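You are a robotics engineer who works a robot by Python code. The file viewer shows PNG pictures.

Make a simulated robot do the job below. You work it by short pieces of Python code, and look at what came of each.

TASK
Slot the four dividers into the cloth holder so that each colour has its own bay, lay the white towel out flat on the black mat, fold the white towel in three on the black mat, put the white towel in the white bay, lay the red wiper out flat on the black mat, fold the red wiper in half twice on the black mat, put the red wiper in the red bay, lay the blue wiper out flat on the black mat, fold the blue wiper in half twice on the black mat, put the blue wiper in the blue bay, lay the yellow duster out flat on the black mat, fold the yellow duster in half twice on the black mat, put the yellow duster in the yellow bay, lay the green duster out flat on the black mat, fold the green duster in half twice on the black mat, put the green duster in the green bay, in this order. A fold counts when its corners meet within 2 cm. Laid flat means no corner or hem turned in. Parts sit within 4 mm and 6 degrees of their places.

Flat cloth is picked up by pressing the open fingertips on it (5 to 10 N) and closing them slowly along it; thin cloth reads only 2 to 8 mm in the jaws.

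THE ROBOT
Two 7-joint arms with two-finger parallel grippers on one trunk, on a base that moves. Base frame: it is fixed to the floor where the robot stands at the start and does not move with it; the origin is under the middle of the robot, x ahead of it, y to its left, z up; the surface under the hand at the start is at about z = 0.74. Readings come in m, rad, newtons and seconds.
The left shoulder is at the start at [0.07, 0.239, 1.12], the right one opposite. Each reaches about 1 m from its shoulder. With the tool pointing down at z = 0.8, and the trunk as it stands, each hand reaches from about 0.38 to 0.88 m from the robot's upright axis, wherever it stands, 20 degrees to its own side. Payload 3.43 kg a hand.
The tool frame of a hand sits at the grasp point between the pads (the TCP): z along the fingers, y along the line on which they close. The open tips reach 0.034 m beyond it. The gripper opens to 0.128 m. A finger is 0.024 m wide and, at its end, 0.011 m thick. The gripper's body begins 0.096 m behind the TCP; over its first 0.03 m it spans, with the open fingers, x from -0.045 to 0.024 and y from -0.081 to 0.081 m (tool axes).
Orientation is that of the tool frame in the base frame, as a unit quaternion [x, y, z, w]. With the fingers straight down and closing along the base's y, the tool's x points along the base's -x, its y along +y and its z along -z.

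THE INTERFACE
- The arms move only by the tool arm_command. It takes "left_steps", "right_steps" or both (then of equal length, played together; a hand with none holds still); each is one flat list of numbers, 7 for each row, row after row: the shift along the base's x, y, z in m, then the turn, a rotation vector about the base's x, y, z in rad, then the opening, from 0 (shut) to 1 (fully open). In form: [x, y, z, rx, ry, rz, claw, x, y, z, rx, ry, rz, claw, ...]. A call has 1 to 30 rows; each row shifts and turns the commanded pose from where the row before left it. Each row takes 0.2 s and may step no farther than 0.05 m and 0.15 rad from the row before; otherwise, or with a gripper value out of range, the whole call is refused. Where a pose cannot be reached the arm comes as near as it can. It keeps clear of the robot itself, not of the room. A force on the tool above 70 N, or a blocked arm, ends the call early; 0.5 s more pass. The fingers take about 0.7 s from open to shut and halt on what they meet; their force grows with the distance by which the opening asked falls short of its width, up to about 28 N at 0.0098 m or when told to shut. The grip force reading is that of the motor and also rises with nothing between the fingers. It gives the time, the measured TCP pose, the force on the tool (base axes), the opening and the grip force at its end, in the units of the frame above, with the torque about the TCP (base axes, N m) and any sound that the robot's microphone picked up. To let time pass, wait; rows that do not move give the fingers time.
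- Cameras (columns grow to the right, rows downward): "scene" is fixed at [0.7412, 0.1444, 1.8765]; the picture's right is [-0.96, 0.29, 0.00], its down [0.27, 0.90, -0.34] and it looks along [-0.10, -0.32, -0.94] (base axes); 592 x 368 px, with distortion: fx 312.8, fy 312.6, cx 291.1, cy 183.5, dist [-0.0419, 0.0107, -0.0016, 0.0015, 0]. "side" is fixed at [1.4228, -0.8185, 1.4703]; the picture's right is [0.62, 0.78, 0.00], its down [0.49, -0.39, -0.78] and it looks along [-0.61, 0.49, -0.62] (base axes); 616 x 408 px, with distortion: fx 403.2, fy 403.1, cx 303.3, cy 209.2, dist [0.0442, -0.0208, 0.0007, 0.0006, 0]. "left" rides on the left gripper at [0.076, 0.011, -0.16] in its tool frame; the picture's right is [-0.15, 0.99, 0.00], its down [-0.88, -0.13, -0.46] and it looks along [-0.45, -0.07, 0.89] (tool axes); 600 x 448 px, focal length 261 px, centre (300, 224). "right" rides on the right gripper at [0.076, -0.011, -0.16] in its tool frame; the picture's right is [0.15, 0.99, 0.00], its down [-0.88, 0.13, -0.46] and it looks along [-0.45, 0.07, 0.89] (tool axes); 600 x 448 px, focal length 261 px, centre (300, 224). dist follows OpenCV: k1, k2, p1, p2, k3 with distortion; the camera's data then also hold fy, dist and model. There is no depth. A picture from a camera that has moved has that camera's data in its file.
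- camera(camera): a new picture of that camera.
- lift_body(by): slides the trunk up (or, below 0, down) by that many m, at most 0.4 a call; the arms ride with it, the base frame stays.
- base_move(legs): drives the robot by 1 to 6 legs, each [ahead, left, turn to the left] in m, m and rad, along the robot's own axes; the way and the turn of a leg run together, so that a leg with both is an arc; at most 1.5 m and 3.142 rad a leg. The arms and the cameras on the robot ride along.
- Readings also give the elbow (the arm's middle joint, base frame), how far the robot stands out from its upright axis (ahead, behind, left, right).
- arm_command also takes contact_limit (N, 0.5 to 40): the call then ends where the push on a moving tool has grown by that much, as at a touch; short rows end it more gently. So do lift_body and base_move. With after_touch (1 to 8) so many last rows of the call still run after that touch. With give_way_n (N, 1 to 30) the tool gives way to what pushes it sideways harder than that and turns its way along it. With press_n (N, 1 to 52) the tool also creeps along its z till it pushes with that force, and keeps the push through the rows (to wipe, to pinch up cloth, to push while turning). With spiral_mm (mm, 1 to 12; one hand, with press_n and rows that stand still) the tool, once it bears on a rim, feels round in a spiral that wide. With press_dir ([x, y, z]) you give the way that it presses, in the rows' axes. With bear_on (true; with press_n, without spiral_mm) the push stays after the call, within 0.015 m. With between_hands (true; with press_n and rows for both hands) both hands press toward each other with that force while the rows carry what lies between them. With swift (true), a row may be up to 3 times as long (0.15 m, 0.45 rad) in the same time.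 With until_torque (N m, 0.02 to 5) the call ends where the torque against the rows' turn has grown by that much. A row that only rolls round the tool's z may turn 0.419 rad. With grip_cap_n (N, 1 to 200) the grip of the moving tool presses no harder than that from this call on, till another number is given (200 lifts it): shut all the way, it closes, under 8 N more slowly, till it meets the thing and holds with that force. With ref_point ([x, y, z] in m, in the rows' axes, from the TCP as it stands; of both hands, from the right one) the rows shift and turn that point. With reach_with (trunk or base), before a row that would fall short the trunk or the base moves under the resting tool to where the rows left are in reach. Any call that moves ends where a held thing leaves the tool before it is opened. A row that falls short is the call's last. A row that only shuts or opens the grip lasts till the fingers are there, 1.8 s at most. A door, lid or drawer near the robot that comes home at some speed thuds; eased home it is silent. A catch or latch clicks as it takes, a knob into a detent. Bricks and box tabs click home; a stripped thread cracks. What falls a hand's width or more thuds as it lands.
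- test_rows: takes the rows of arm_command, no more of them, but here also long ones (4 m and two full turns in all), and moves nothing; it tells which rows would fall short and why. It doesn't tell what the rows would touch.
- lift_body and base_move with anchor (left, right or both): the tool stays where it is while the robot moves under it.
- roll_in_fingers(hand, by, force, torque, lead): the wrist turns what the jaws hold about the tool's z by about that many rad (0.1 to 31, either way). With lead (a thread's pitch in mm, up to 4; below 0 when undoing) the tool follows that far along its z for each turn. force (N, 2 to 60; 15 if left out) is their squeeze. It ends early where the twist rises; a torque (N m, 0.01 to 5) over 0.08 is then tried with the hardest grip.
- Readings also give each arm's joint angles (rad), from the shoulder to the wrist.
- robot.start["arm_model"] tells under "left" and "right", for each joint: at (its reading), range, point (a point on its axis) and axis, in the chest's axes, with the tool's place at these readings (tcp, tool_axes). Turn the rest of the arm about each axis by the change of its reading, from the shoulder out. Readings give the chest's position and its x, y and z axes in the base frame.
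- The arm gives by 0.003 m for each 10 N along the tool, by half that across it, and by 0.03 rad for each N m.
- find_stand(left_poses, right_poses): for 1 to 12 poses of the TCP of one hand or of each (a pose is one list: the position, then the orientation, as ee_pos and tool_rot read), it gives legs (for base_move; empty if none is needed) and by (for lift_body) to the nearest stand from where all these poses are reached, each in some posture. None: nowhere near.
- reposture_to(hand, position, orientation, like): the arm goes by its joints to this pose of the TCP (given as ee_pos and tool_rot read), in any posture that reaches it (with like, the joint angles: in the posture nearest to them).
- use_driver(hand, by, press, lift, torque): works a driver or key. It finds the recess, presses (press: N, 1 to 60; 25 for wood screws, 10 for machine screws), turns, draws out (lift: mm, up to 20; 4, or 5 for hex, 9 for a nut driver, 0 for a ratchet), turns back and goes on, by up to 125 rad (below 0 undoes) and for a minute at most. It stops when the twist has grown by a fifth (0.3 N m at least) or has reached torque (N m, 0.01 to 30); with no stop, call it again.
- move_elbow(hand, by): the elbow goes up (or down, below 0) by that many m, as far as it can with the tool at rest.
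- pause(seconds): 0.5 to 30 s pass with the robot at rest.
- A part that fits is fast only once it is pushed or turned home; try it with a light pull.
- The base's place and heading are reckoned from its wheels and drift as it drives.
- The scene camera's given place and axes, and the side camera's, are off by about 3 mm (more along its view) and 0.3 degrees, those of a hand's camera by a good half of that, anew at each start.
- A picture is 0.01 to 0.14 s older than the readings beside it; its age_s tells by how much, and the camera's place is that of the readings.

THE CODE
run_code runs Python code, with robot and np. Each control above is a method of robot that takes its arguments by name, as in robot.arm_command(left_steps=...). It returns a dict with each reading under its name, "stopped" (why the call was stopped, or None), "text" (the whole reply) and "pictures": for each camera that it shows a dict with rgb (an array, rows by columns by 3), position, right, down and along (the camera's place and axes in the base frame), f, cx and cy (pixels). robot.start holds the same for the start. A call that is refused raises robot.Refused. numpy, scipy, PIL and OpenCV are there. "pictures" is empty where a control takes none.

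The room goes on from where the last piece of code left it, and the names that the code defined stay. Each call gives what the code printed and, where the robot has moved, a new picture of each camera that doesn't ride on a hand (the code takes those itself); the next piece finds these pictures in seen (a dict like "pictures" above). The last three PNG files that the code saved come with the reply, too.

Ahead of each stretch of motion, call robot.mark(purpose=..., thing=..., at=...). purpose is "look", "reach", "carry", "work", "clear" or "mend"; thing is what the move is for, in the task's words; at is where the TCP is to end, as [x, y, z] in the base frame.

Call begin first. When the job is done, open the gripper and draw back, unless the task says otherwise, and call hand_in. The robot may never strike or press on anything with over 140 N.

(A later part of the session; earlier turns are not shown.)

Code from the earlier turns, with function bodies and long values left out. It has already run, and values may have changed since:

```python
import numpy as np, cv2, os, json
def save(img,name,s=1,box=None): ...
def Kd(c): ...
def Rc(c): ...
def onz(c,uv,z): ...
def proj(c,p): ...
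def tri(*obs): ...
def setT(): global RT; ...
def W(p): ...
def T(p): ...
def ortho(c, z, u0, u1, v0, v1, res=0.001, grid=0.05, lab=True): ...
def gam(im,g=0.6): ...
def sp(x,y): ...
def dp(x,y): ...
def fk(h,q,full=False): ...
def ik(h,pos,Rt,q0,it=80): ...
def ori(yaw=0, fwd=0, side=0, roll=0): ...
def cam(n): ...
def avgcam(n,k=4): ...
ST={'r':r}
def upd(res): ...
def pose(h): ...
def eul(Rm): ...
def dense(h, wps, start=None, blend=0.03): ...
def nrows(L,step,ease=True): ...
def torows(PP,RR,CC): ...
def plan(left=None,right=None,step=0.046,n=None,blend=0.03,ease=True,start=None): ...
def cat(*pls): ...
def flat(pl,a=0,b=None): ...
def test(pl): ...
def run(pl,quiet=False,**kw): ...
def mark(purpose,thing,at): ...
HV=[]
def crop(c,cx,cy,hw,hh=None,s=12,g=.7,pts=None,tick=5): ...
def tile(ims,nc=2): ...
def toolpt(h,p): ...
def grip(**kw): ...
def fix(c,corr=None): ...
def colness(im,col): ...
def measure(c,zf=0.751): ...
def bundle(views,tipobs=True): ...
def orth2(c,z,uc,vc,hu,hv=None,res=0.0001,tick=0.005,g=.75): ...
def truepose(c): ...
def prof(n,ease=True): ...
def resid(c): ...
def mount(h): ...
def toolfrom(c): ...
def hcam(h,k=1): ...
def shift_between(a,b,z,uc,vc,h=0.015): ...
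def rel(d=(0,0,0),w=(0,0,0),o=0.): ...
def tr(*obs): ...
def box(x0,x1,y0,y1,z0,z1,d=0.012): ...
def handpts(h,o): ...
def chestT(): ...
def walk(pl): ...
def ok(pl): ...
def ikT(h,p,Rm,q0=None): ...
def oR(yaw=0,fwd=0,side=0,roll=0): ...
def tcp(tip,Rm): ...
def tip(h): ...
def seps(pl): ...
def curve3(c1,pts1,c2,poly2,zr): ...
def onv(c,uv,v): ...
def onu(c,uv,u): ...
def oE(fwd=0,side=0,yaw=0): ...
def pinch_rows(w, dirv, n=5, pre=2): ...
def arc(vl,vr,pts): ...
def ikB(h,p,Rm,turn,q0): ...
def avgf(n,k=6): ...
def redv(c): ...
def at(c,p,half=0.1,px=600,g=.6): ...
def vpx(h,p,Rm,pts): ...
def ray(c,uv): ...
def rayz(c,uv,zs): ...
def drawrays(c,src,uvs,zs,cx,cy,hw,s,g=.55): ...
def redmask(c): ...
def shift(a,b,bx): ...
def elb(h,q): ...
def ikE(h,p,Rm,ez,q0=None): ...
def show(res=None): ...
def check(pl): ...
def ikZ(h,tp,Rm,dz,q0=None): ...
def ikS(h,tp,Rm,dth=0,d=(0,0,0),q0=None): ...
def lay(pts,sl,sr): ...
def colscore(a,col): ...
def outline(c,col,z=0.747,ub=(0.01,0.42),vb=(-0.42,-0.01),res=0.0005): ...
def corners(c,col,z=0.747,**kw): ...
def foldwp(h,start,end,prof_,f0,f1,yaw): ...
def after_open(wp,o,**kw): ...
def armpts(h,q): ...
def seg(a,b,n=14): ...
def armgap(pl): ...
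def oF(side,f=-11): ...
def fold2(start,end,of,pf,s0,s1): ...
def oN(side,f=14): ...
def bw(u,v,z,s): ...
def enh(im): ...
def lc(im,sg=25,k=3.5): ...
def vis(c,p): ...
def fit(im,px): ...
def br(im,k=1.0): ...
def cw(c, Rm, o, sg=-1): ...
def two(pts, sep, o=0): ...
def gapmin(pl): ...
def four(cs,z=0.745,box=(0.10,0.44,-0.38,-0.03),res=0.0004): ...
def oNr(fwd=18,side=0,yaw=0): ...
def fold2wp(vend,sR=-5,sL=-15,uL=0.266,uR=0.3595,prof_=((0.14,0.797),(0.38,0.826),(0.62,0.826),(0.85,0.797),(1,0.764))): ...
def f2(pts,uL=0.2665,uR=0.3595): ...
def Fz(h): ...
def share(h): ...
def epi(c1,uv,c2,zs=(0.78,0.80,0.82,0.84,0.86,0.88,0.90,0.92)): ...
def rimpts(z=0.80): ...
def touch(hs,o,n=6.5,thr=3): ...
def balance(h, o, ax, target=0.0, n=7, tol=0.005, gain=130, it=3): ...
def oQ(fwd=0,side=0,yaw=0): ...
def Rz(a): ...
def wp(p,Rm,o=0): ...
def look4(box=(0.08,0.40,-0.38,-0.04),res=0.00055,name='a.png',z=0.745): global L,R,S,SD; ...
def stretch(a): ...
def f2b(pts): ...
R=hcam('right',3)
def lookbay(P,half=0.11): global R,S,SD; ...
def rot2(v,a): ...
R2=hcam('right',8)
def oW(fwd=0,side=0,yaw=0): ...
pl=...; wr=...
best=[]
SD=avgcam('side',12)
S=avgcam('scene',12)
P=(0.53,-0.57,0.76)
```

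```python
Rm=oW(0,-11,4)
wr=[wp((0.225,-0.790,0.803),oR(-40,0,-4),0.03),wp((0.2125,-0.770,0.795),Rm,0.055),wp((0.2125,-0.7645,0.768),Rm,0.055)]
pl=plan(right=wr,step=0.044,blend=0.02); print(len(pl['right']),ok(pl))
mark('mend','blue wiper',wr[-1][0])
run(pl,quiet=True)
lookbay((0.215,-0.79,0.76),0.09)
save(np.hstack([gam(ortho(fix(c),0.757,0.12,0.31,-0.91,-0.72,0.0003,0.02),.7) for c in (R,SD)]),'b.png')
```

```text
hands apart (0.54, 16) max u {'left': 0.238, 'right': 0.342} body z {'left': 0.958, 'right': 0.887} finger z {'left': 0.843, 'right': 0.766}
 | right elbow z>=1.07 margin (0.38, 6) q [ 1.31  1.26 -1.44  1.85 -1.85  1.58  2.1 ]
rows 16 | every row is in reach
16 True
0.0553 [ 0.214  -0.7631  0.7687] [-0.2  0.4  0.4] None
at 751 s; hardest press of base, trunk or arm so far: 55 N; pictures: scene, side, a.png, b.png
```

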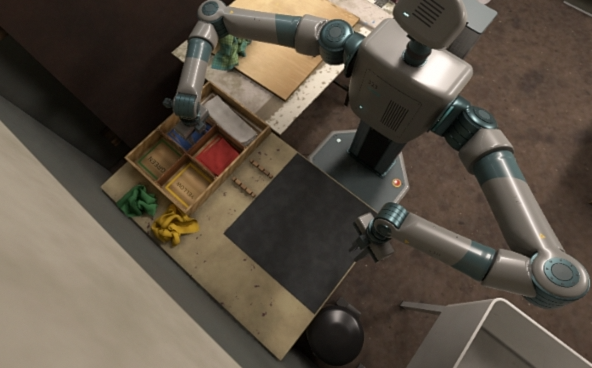

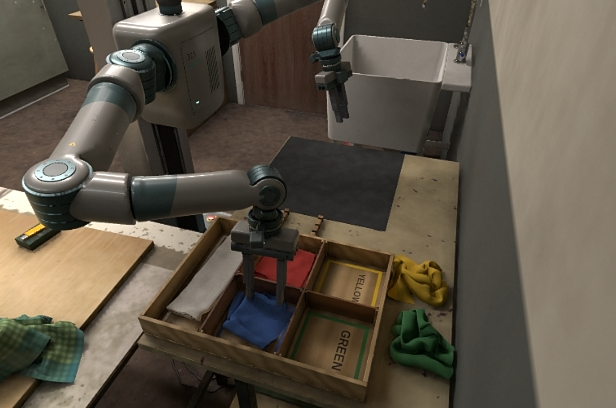

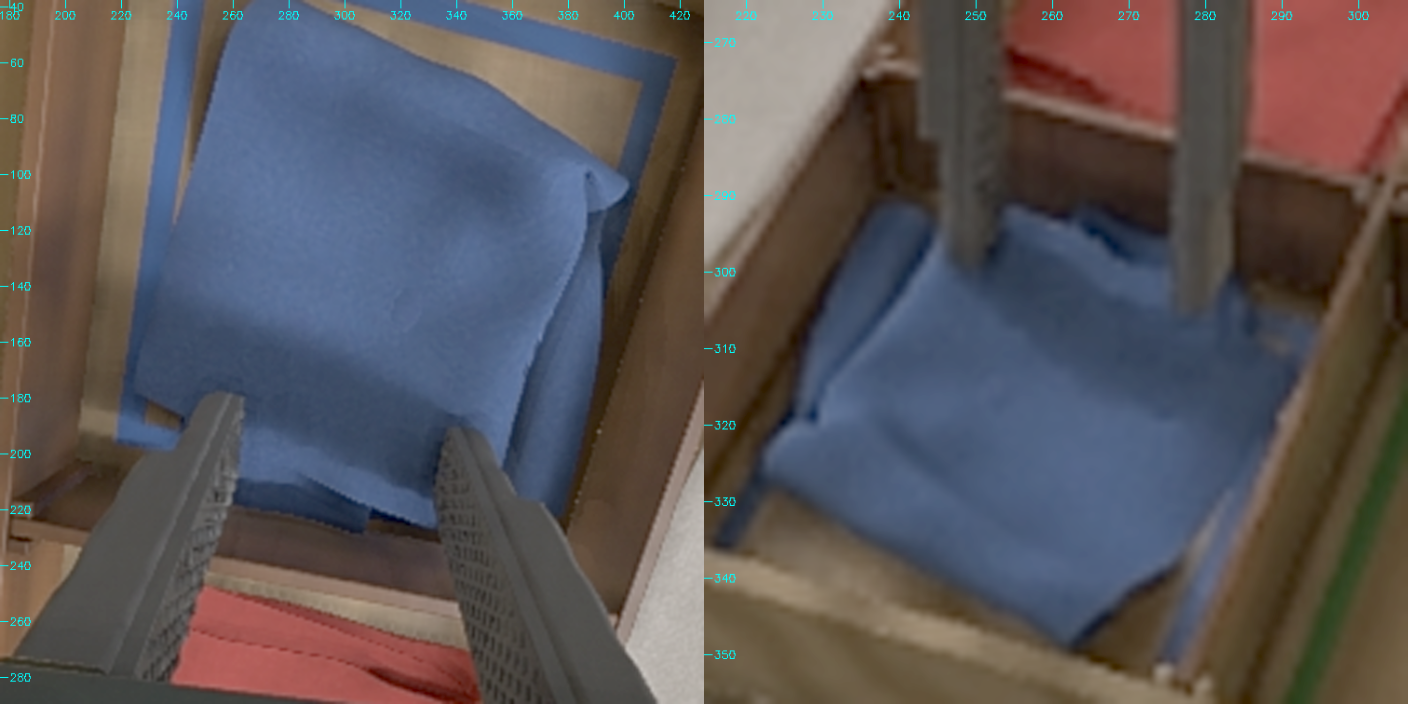

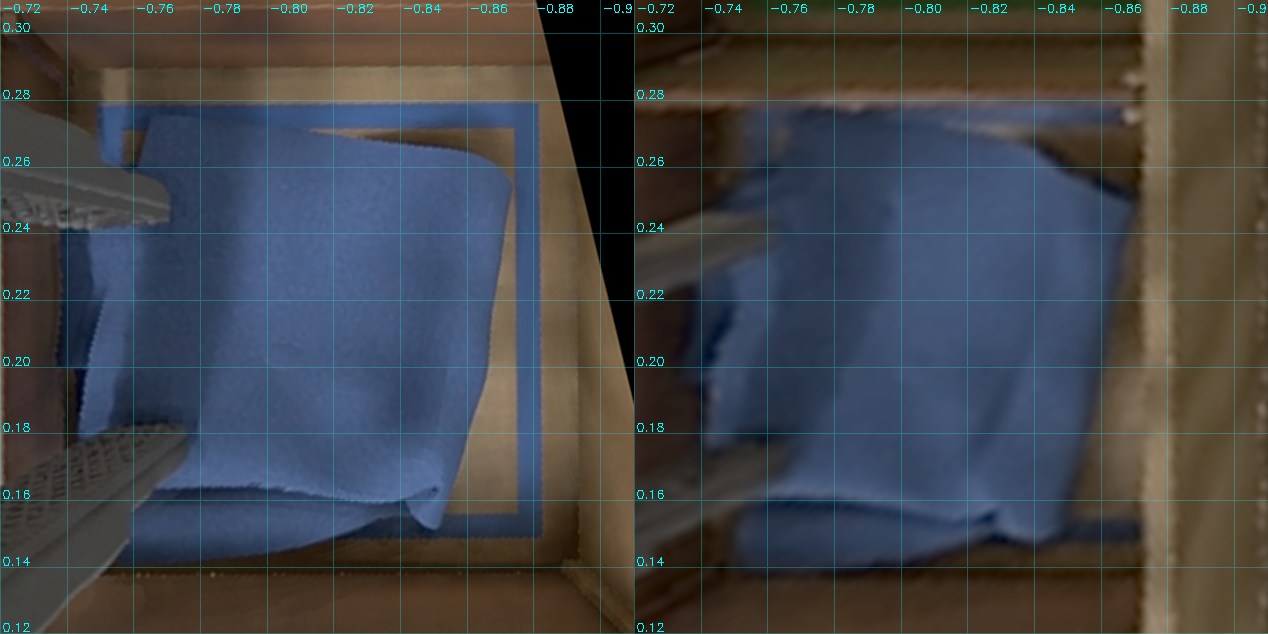

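```python
wr=[wp((0.213,-0.7635,0.7585),oW(-0.8,-11,4),0.055)]
pl=plan(right=wr,n=2)
mark('mend','blue wiper',wr[-1][0])
run(pl,quiet=True)
touch(['right'],0.055,n=6)
lookbay((0.215,-0.77,0.76),0.08)
```

```text
right {'F': array([-1. , -1.1,  3.4]), 'du': np.float64(-0.01), 'dv': np.float64(0.02)} [ 0.2117 -0.766   0.753 ]
0.0552 [ 0.2117 -0.766   0.753 ] [-1.  -1.1  3.4] None
at 753 s; hardest press of base, trunk or arm so far: 55 N; pictures: scene, side, a.png
```

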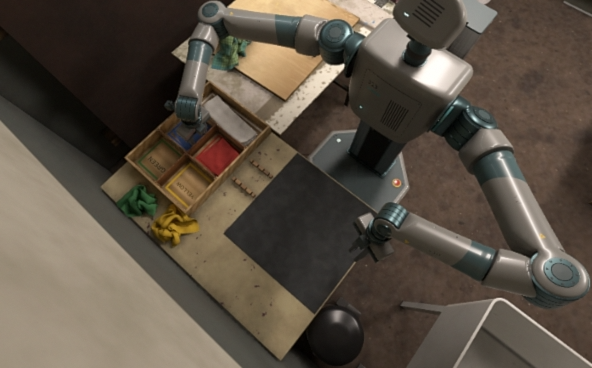

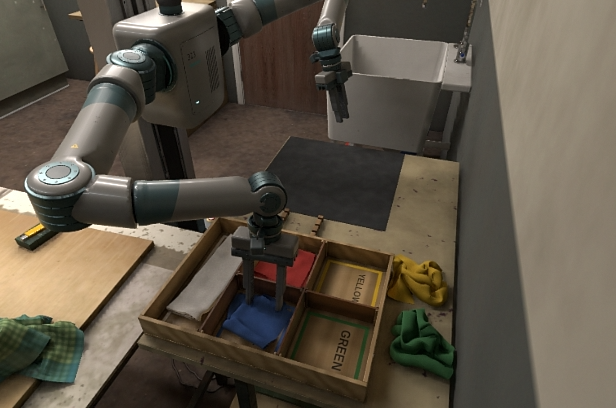

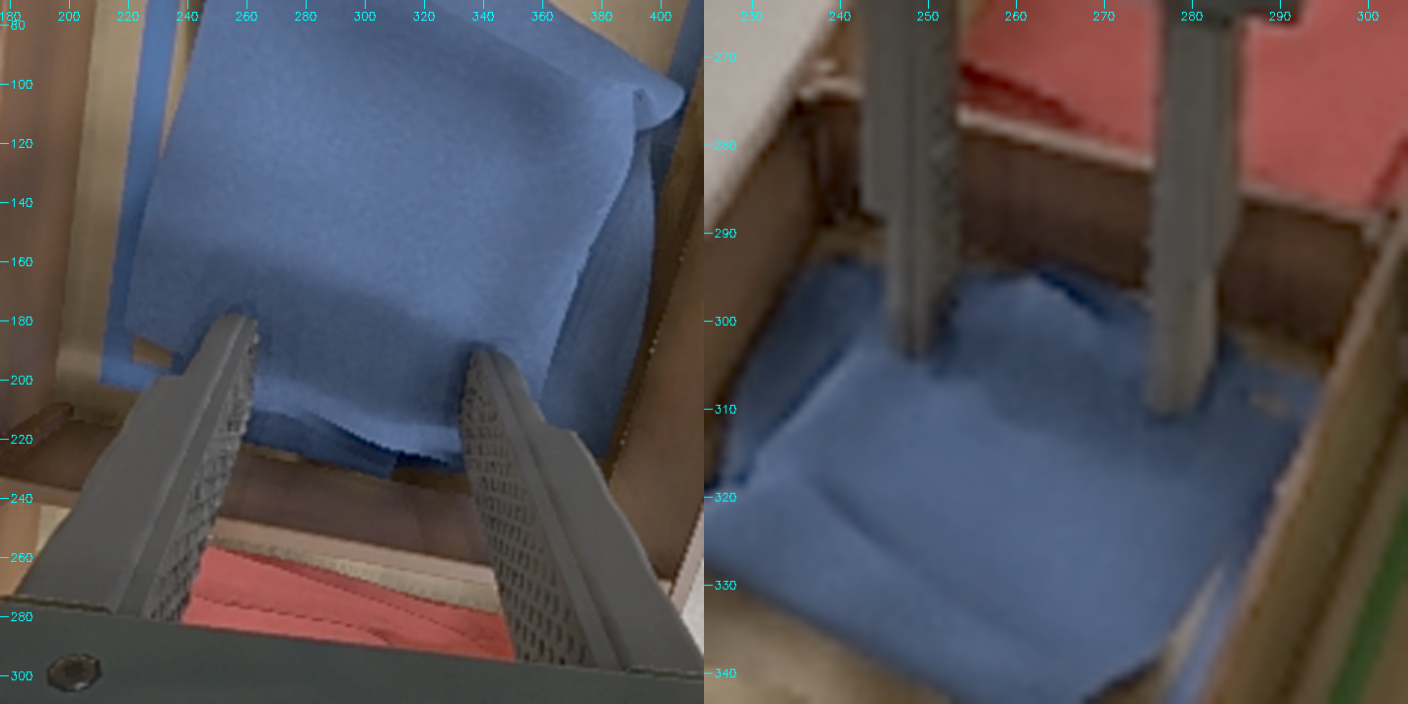

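```python
mark('mend','blue wiper',pose('right')[0])
rows=[rel((0,0.0005,0),o=x) for x in (0.061,0.067,0.074,0.080)]+[rel(o=0.080)]
run({'right':rows},quiet=True,press_n=6,press_dir=[0,0,-1])
print(share('right'))
lookbay((0.215,-0.78,0.76),0.085)
save(np.hstack([gam(ortho(fix(c),0.755,0.12,0.31,-0.91,-0.72,0.0003,0.02),.7) for c in (R,SD)]),'b.png')
```

```text
{'F': array([ 1. , -1.2,  5.2]), 'du': np.float64(-0.019), 'dv': np.float64(0.0059)}
0.0794 [ 0.212  -0.7651  0.7521] [ 1.  -1.2  5.2] None
at 754 s; hardest press of base, trunk or arm so far: 55 N; pictures: scene, side, a.png, b.png
```

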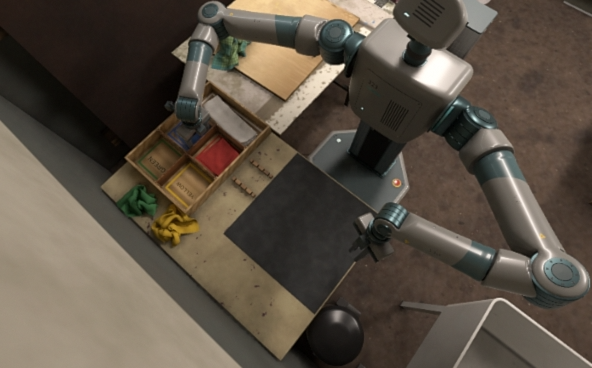

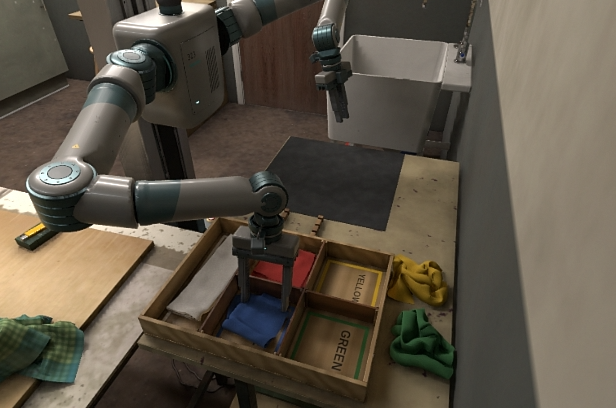

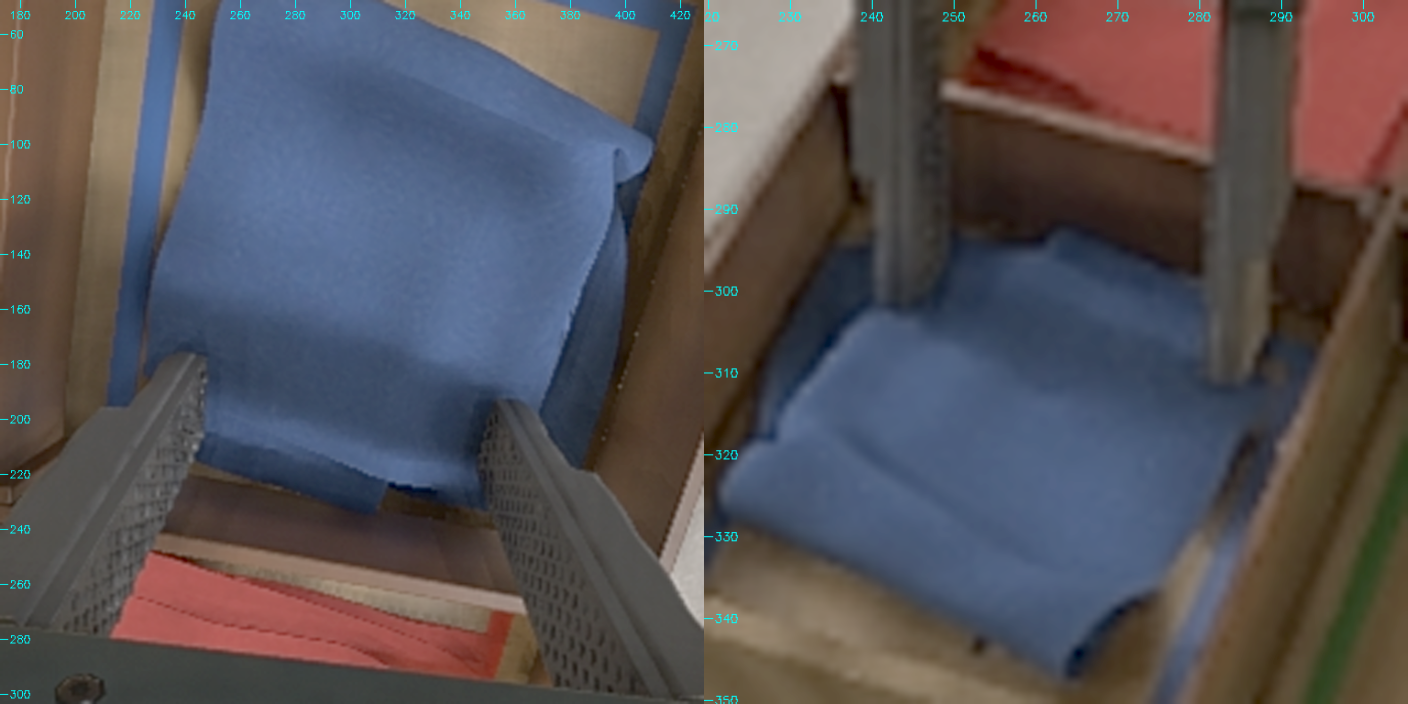

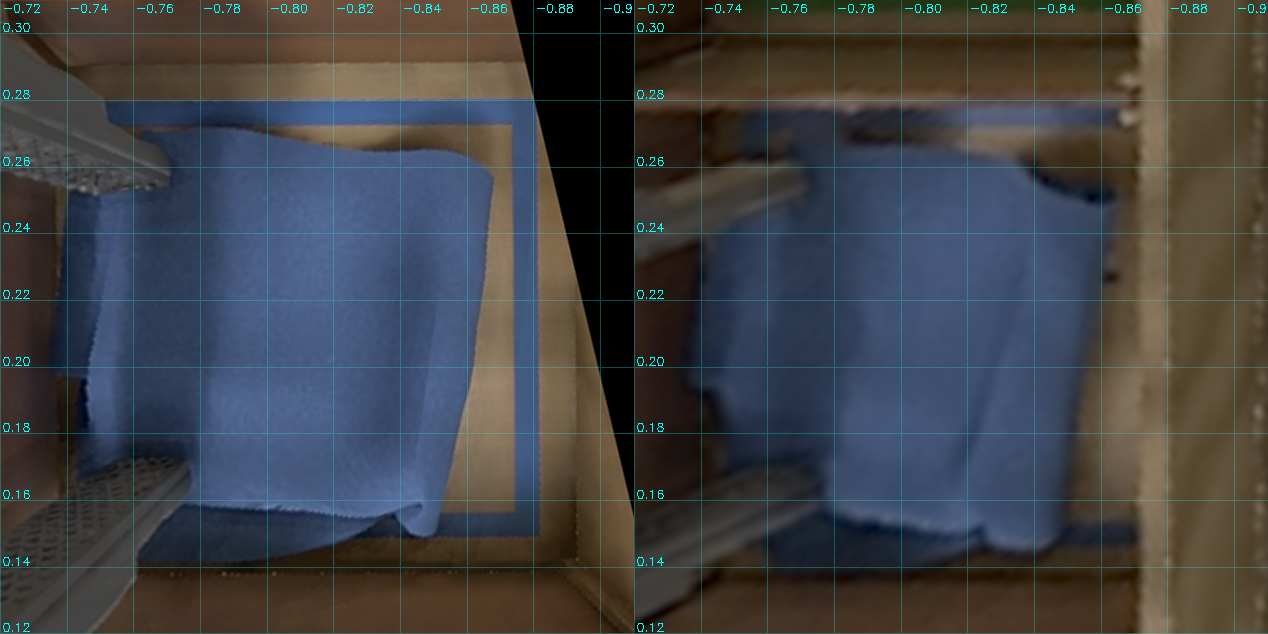

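```python
wr=[wp((0.212,-0.766,0.772),oW(-0.8,-11,4),0.080),wp((0.214,-0.772,0.800),oW(0,-6,10),0.085)]
pl=plan(right=wr,step=0.02,blend=0.015)
mark('clear','blue wiper',wr[-1][0])
run(pl,quiet=True)
lookbay((0.215,-0.79,0.76),0.09)
R2=hcam('right',8); SD2=avgcam('side',12)
save(np.hstack([gam(ortho(fix(c),0.755,0.12,0.31,-0.91,-0.72,0.0003,0.02),.7) for c in (R2,SD2)]),'b.png')
save(np.hstack([cv2.resize(stretch(at(c,(0.255,-0.755,0.755),0.03,700,g=.5)),(700,700)) for c in (R2,SD2)]),'c.png')
```

```text
0.0845 [ 0.2136 -0.7699  0.7982] [-0.1 -0.1  0.7] None
at 756 s; hardest press of base, trunk or arm so far: 55 N; pictures: scene, side, a.png, b.png, c.png
```

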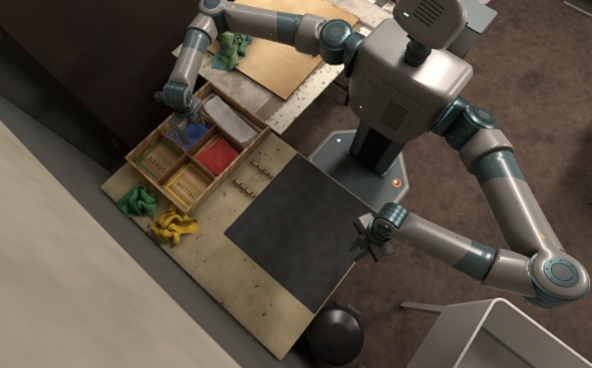

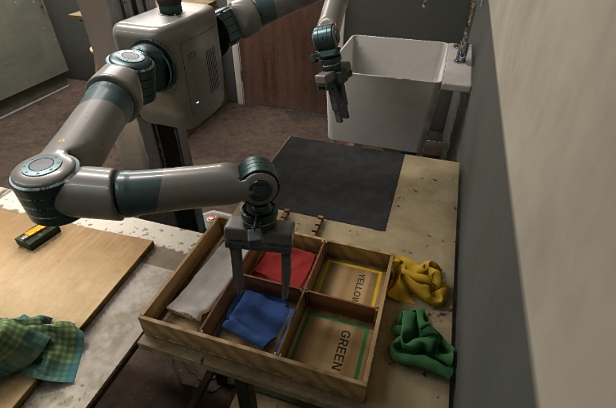

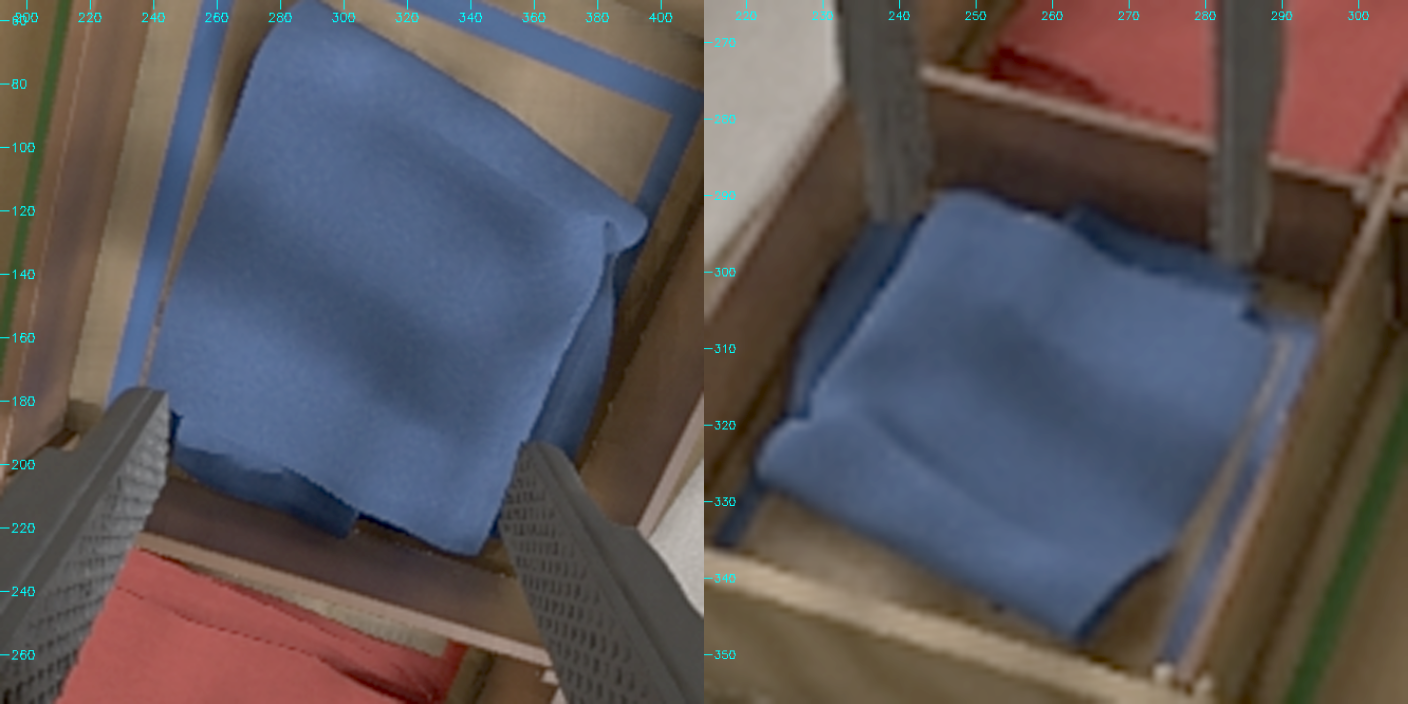

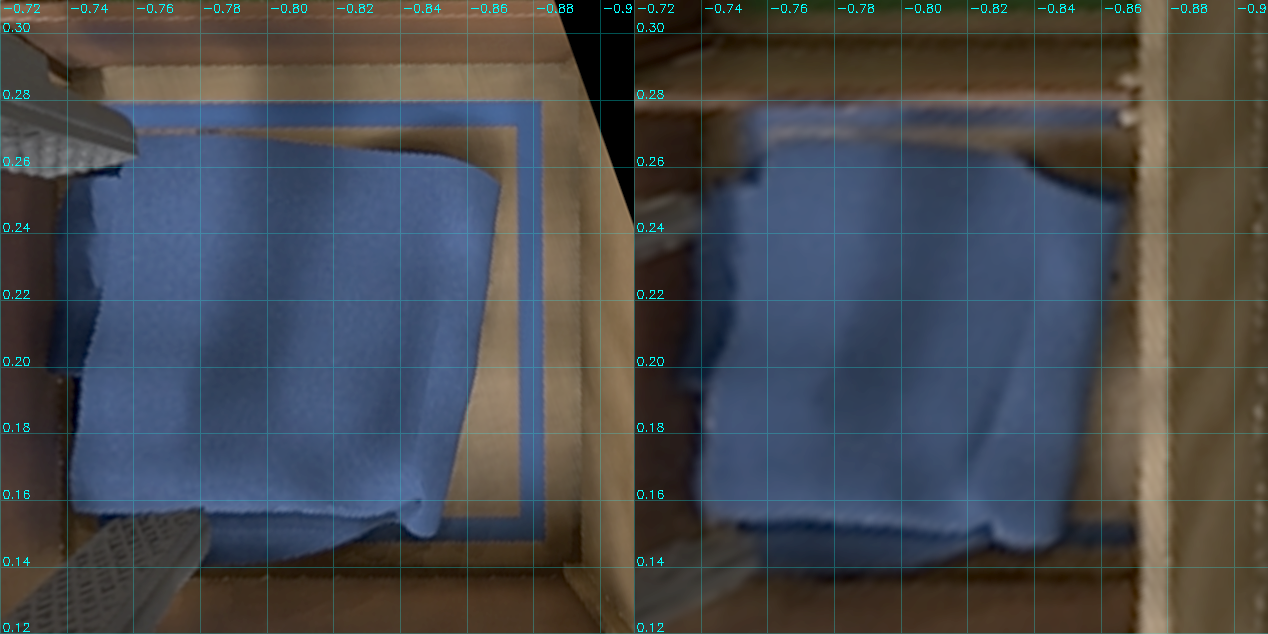

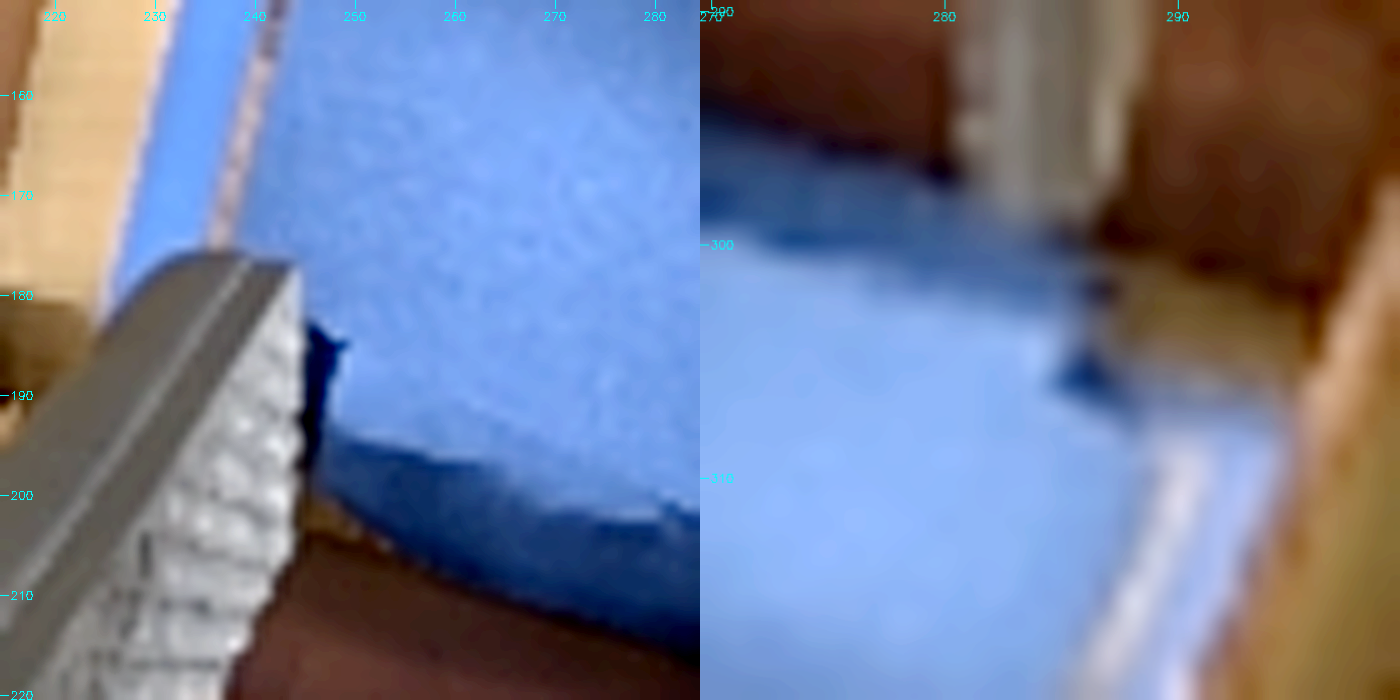

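```python
mark('mend','blue wiper',pose('right')[0])
run({'right':[rel(o=0.004)]},quiet=True)
R3=hcam('right',10); SD2=avgcam('side',16)
save(np.hstack([cv2.resize(stretch(at(c,(0.25,-0.752,0.755),0.03,700,g=.5)),(700,700)) for c in (R3,SD2)]),'c.png')
save(stretch(ortho(fix(R3),0.755,0.22,0.29,-0.79,-0.725,0.00008,0.01)),'b.png')
print(T(R3['position']))
```

```text
[ 0.2364 -0.8214  0.9991]
at 757 s; hardest press of base, trunk or arm so far: 55 N; pictures: scene, side, c.png, b.png
```

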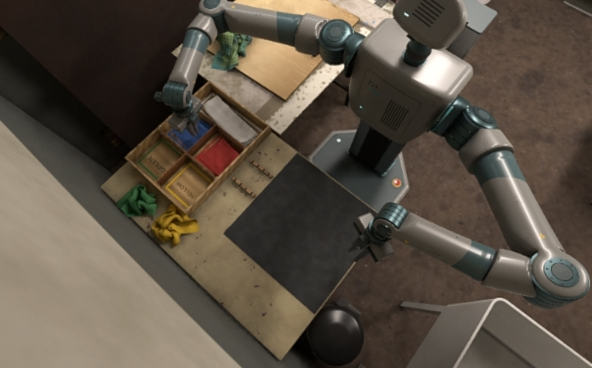

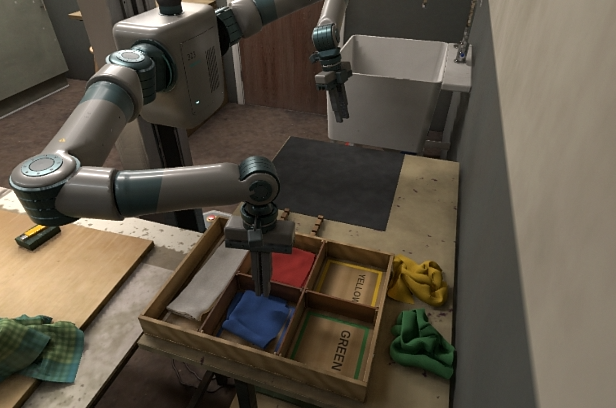

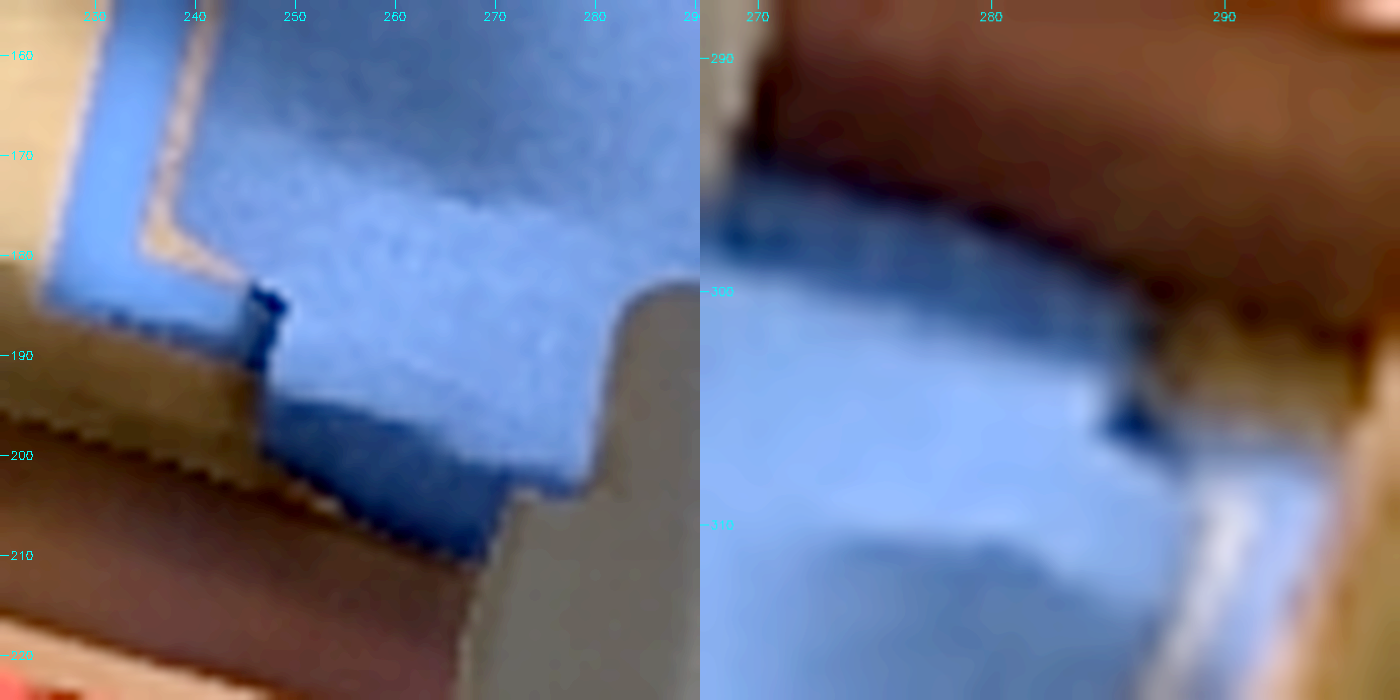

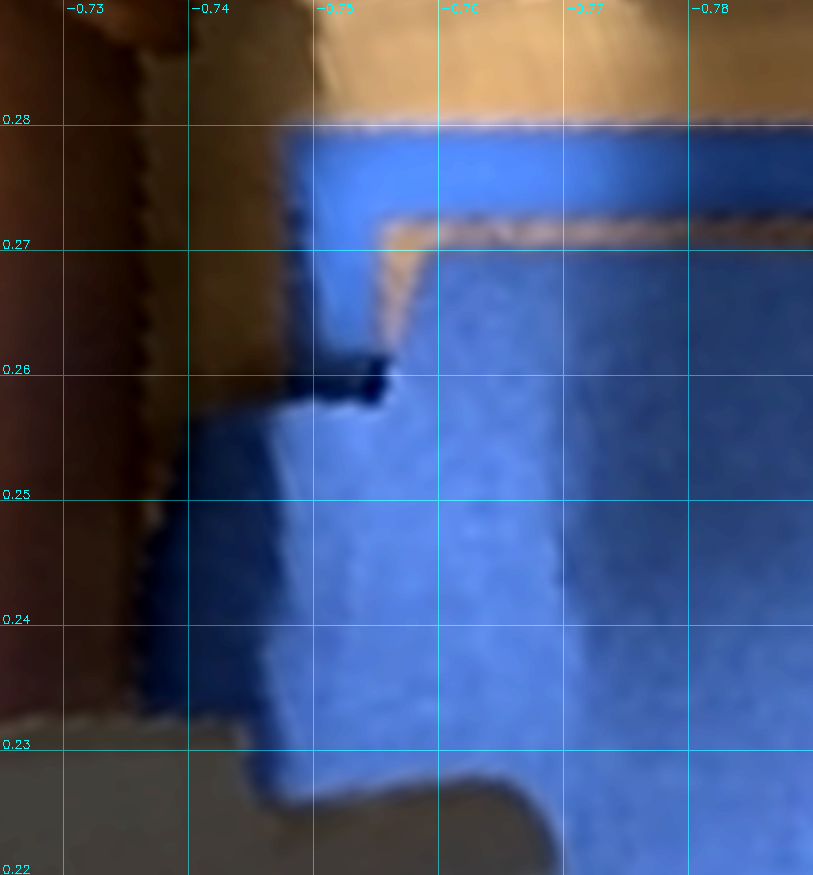

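```python
Rm=oW(-12,0,0)
wr=[wp((0.240,-0.789,0.785),Rm,0.020),wp((0.246,-0.792,0.762),Rm,0.020)]
pl=plan(right=wr,step=0.025,blend=0.015); print(len(pl['right']),ok(pl))
mark('mend','blue wiper',wr[-1][0])
run(pl,quiet=True)
touch(['right'],0.020,n=3.5,thr=2)
lookbay((0.23,-0.78,0.755),0.07)
```

```text
hands apart (0.57, 0) max u {'left': 0.238, 'right': 0.37} body z {'left': 0.958, 'right': 0.872} finger z {'left': 0.843, 'right': 0.757}
 | right elbow z>=1.05 margin (0.28, 6) q [ 1.32  1.11 -1.39  1.38 -1.62  1.71  1.83]
rows 6 | every row is in reach
6 True
right {'F': array([-1. ,  1.6,  4.1]), 'du': np.float64(0.0269), 'dv': np.float64(-0.0123)} [ 0.2457 -0.7912  0.7545]
0.0195 [ 0.2457 -0.7912  0.7545] [-1.   1.6  4.1] None
at 762 s; hardest press of base, trunk or arm so far: 55 N; pictures: scene, side, a.png
```

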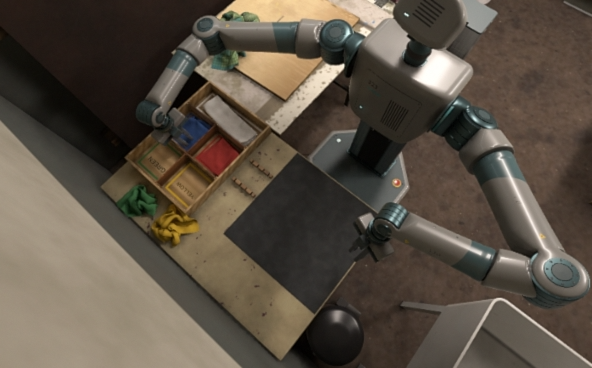

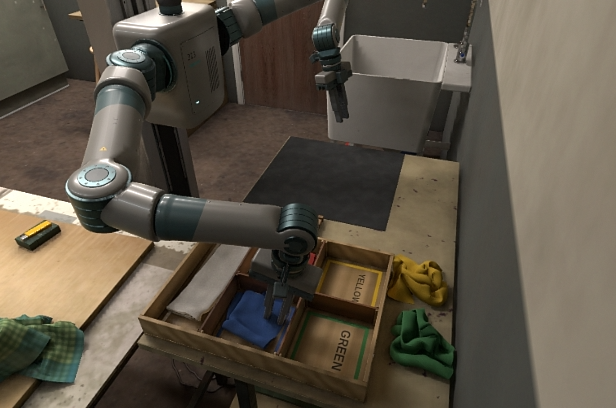

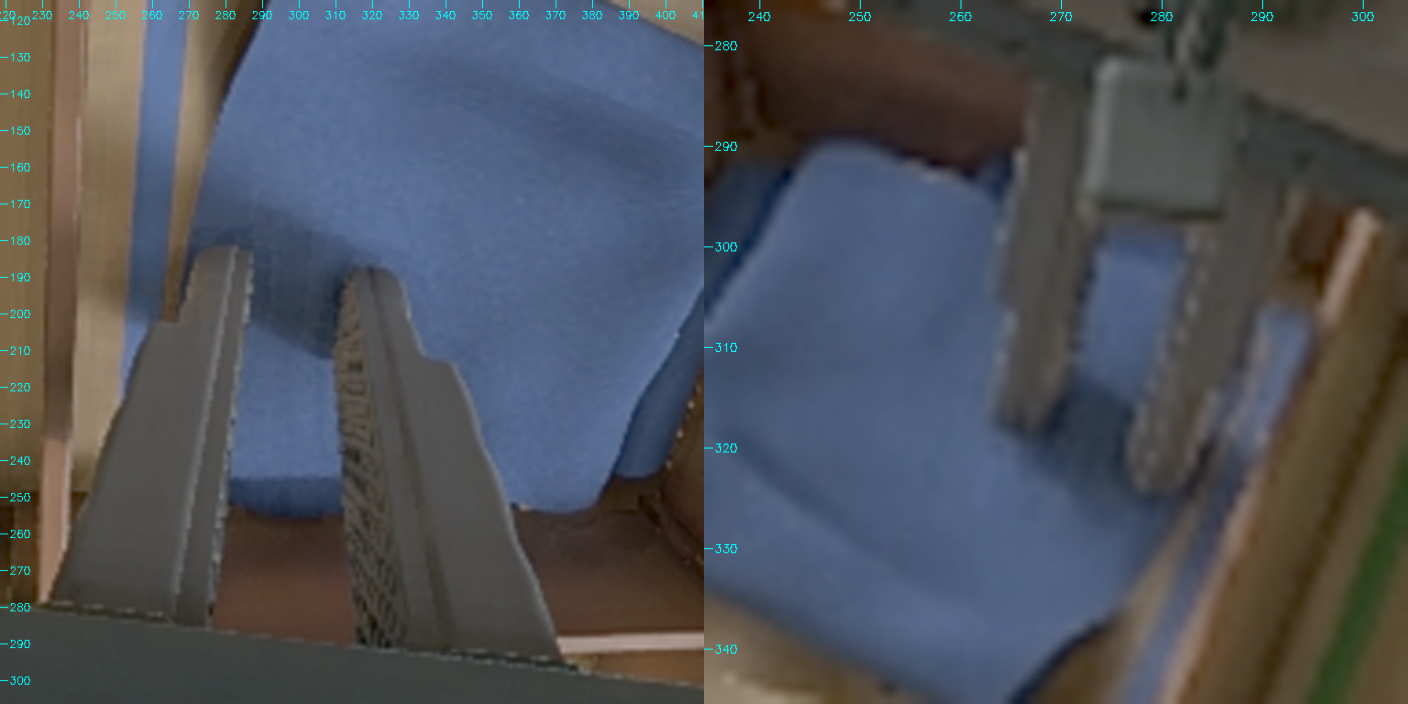

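```python
mark('mend','blue wiper',pose('right')[0]+[-0.004,0.017,0])
rows=[rel((-0.001,0.00425,0),(0,0,1.5),o=0.020)]*4+[rel(o=0.020)]
run({'right':rows},quiet=True,press_n=3.5,press_dir=[0,0,-1])
print(tip('right'))
p=tip('right')
wr=[wp(p+[0,0,0.018],pose('right')[1],0.020),wp((0.222,-0.770,0.802),oW(-3,0,15),0.020)]
pl=plan(right=wr,step=0.022,blend=0.015)
mark('clear','blue wiper',wr[-1][0])
run(pl,quiet=True)
lookbay((0.215,-0.79,0.76),0.09)
R3=hcam('right',10); SD2=avgcam('side',16)
save(np.hstack([cv2.resize(stretch(at(c,(0.25,-0.752,0.755),0.03,700,g=.5)),(700,700)) for c in (R3,SD2)]),'c.png')
save(stretch(ortho(fix(R3),0.755,0.22,0.29,-0.79,-0.725,0.00008,0.01)),'b.png')
```

```text
[ 0.2399 -0.776   0.7534]
0.0193 [ 0.2232 -0.7691  0.8013] [ 0.3 -0.2  0.5] None
at 765 s; hardest press of base, trunk or arm so far: 55 N; pictures: scene, side, a.png, c.png, b.png
```

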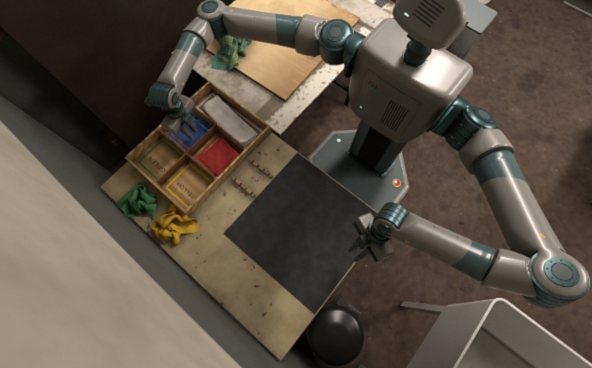

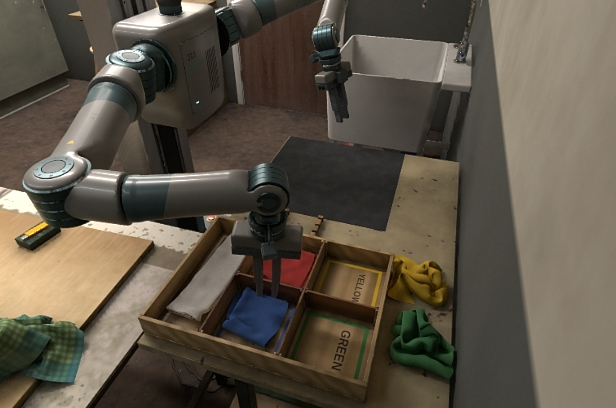

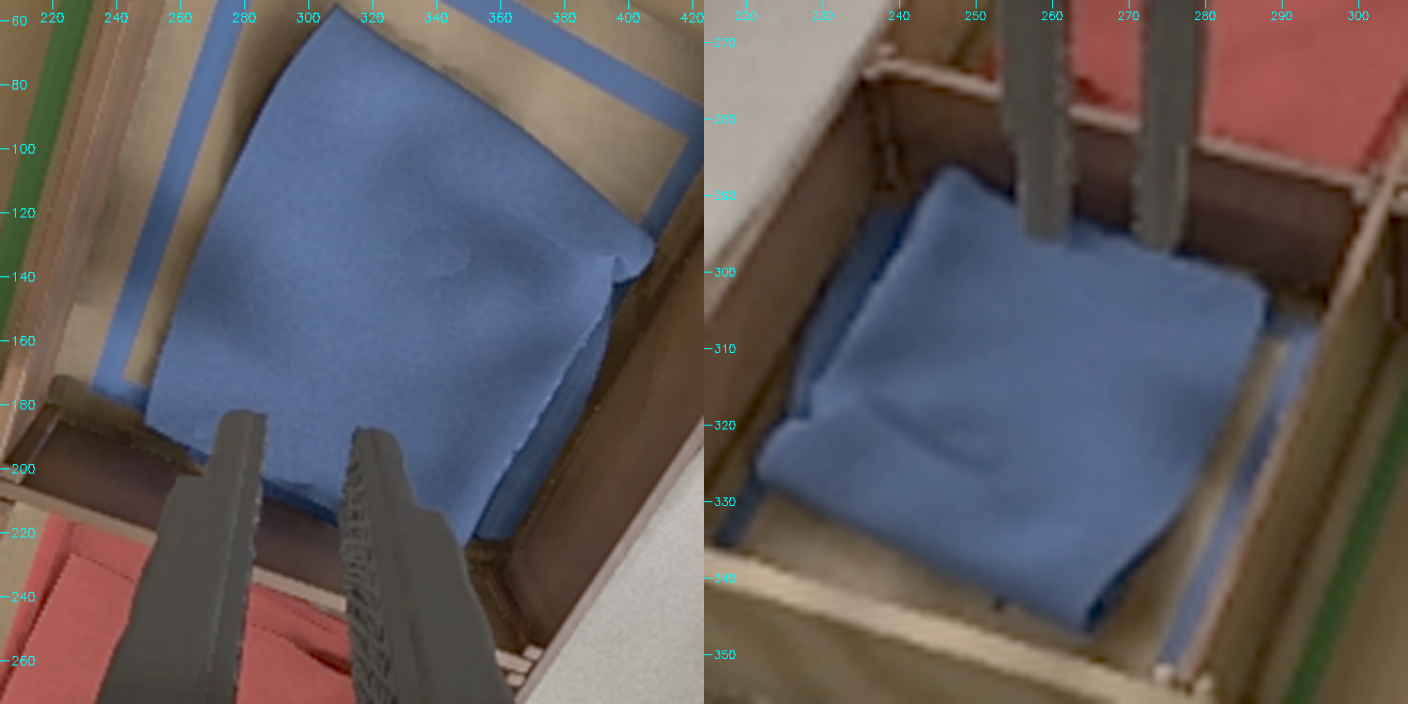

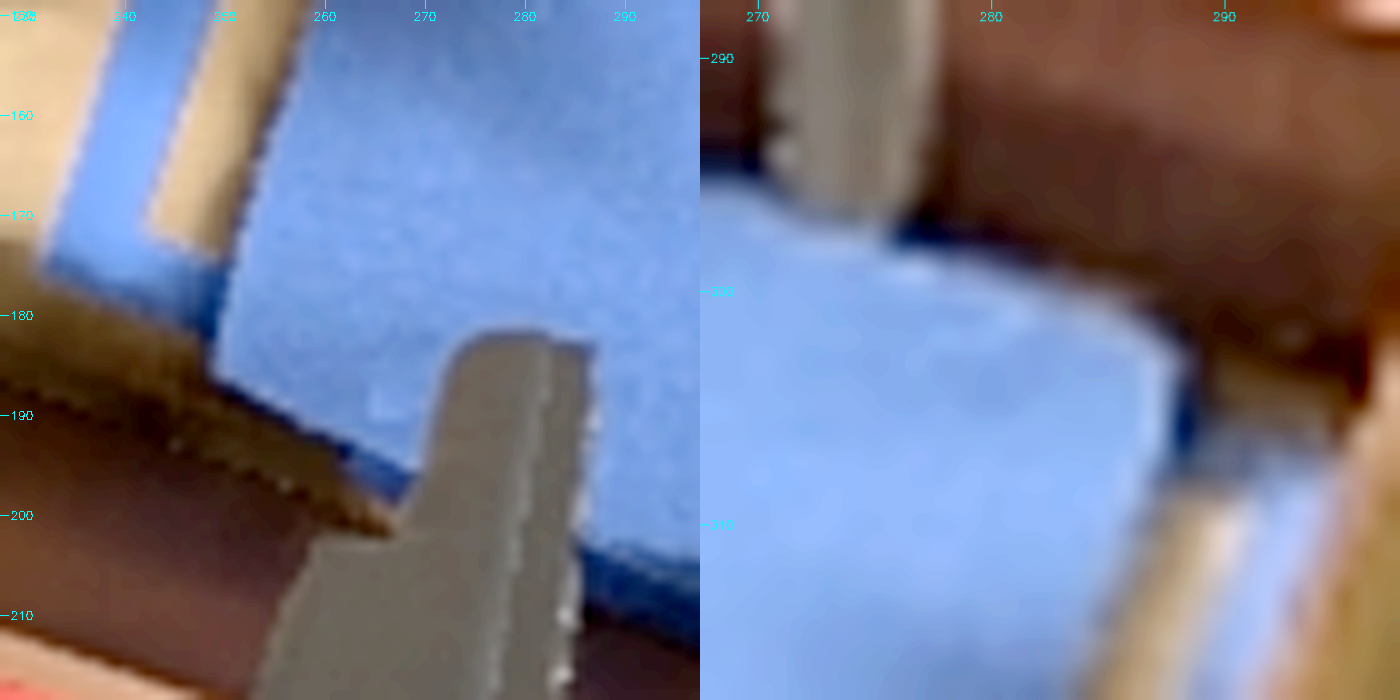

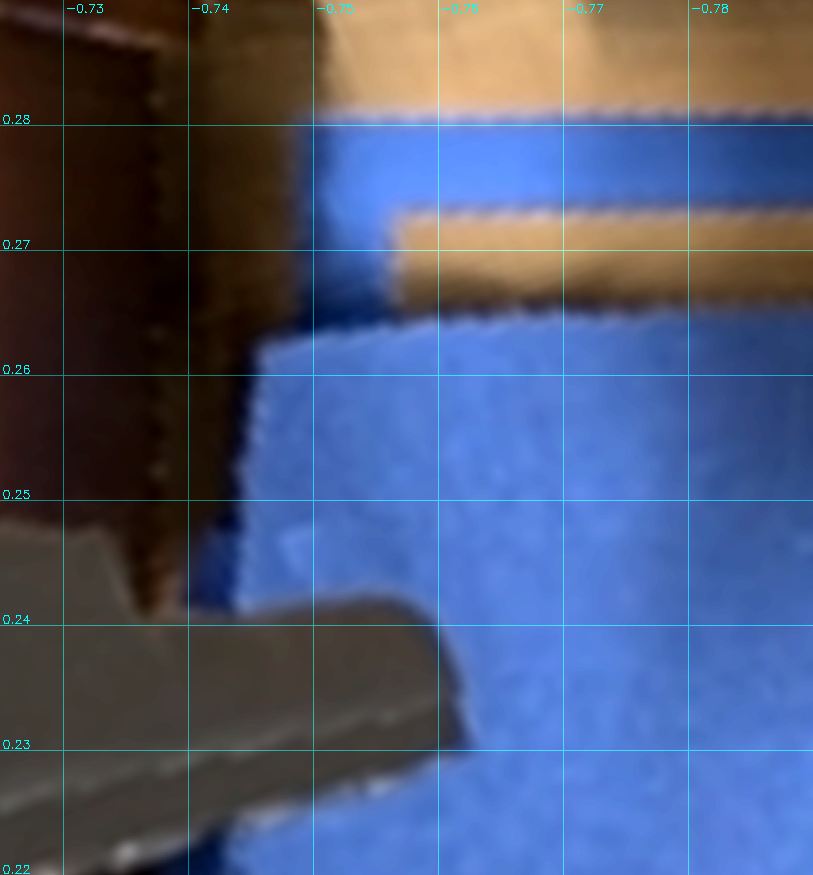

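```python
Rm=oW(-6,0,15)
wr=[wp((0.2225,-0.772,0.762),Rm,0.020)]
pl=plan(right=wr,step=0.02); print(len(pl['right']),ok(pl))
mark('mend','blue wiper',wr[-1][0])
run(pl,quiet=True)
touch(['right'],0.020,n=4,thr=2.2)
mark('mend','blue wiper',pose('right')[0]+[0.009,-0.008,0])
rows=[rel((0.003,-0.0027,0),(0,0,-1.7),o=0.020)]*3+[rel(o=0.020)]
run({'right':rows},quiet=True,press_n=4,press_dir=[0,0,-1])
p=tip('right'); print(p)
wr=[wp(p+[0,0,0.018],pose('right')[1],0.020),wp((0.228,-0.775,0.815),oR(-65,2,0),0.010)]
pl=plan(right=wr,step=0.025,blend=0.015)
mark('clear','blue wiper',wr[-1][0])
run(pl,quiet=True)
lookbay((0.215,-0.79,0.76),0.09)
R3=hcam('right',10); SD2=avgcam('side',16)
save(np.hstack([cv2.resize(stretch(at(c,(0.25,-0.752,0.755),0.03,700,g=.5)),(700,700)) for c in (R3,SD2)]),'c.png')
save(stretch(ortho(fix(R3),0.755,0.22,0.29,-0.79,-0.725,0.00008,0.01)),'b.png')
```

```text
hands apart (0.595, 1) max u {'left': 0.238, 'right': 0.331} body z {'left': 0.958, 'right': 0.883} finger z {'left': 0.843, 'right': 0.759}
 | right elbow z>=1.06 margin (0.36, 6) q [ 1.28  1.22 -1.36  1.63 -1.66  1.61  1.71]
rows 2 | every row is in reach
2 True
right {'F': array([1. , 0.6, 3. ]), 'du': np.float64(0.0099), 'dv': np.float64(0.0029)} [ 0.2215 -0.7721  0.7539]
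[ 0.2301 -0.7796  0.7523]
0.0109 [ 0.229  -0.7762  0.8137] [-0.8 -0.9 -0.4] None
at 770 s; hardest press of base, trunk or arm so far: 55 N; pictures: scene, side, a.png, c.png, b.png
```

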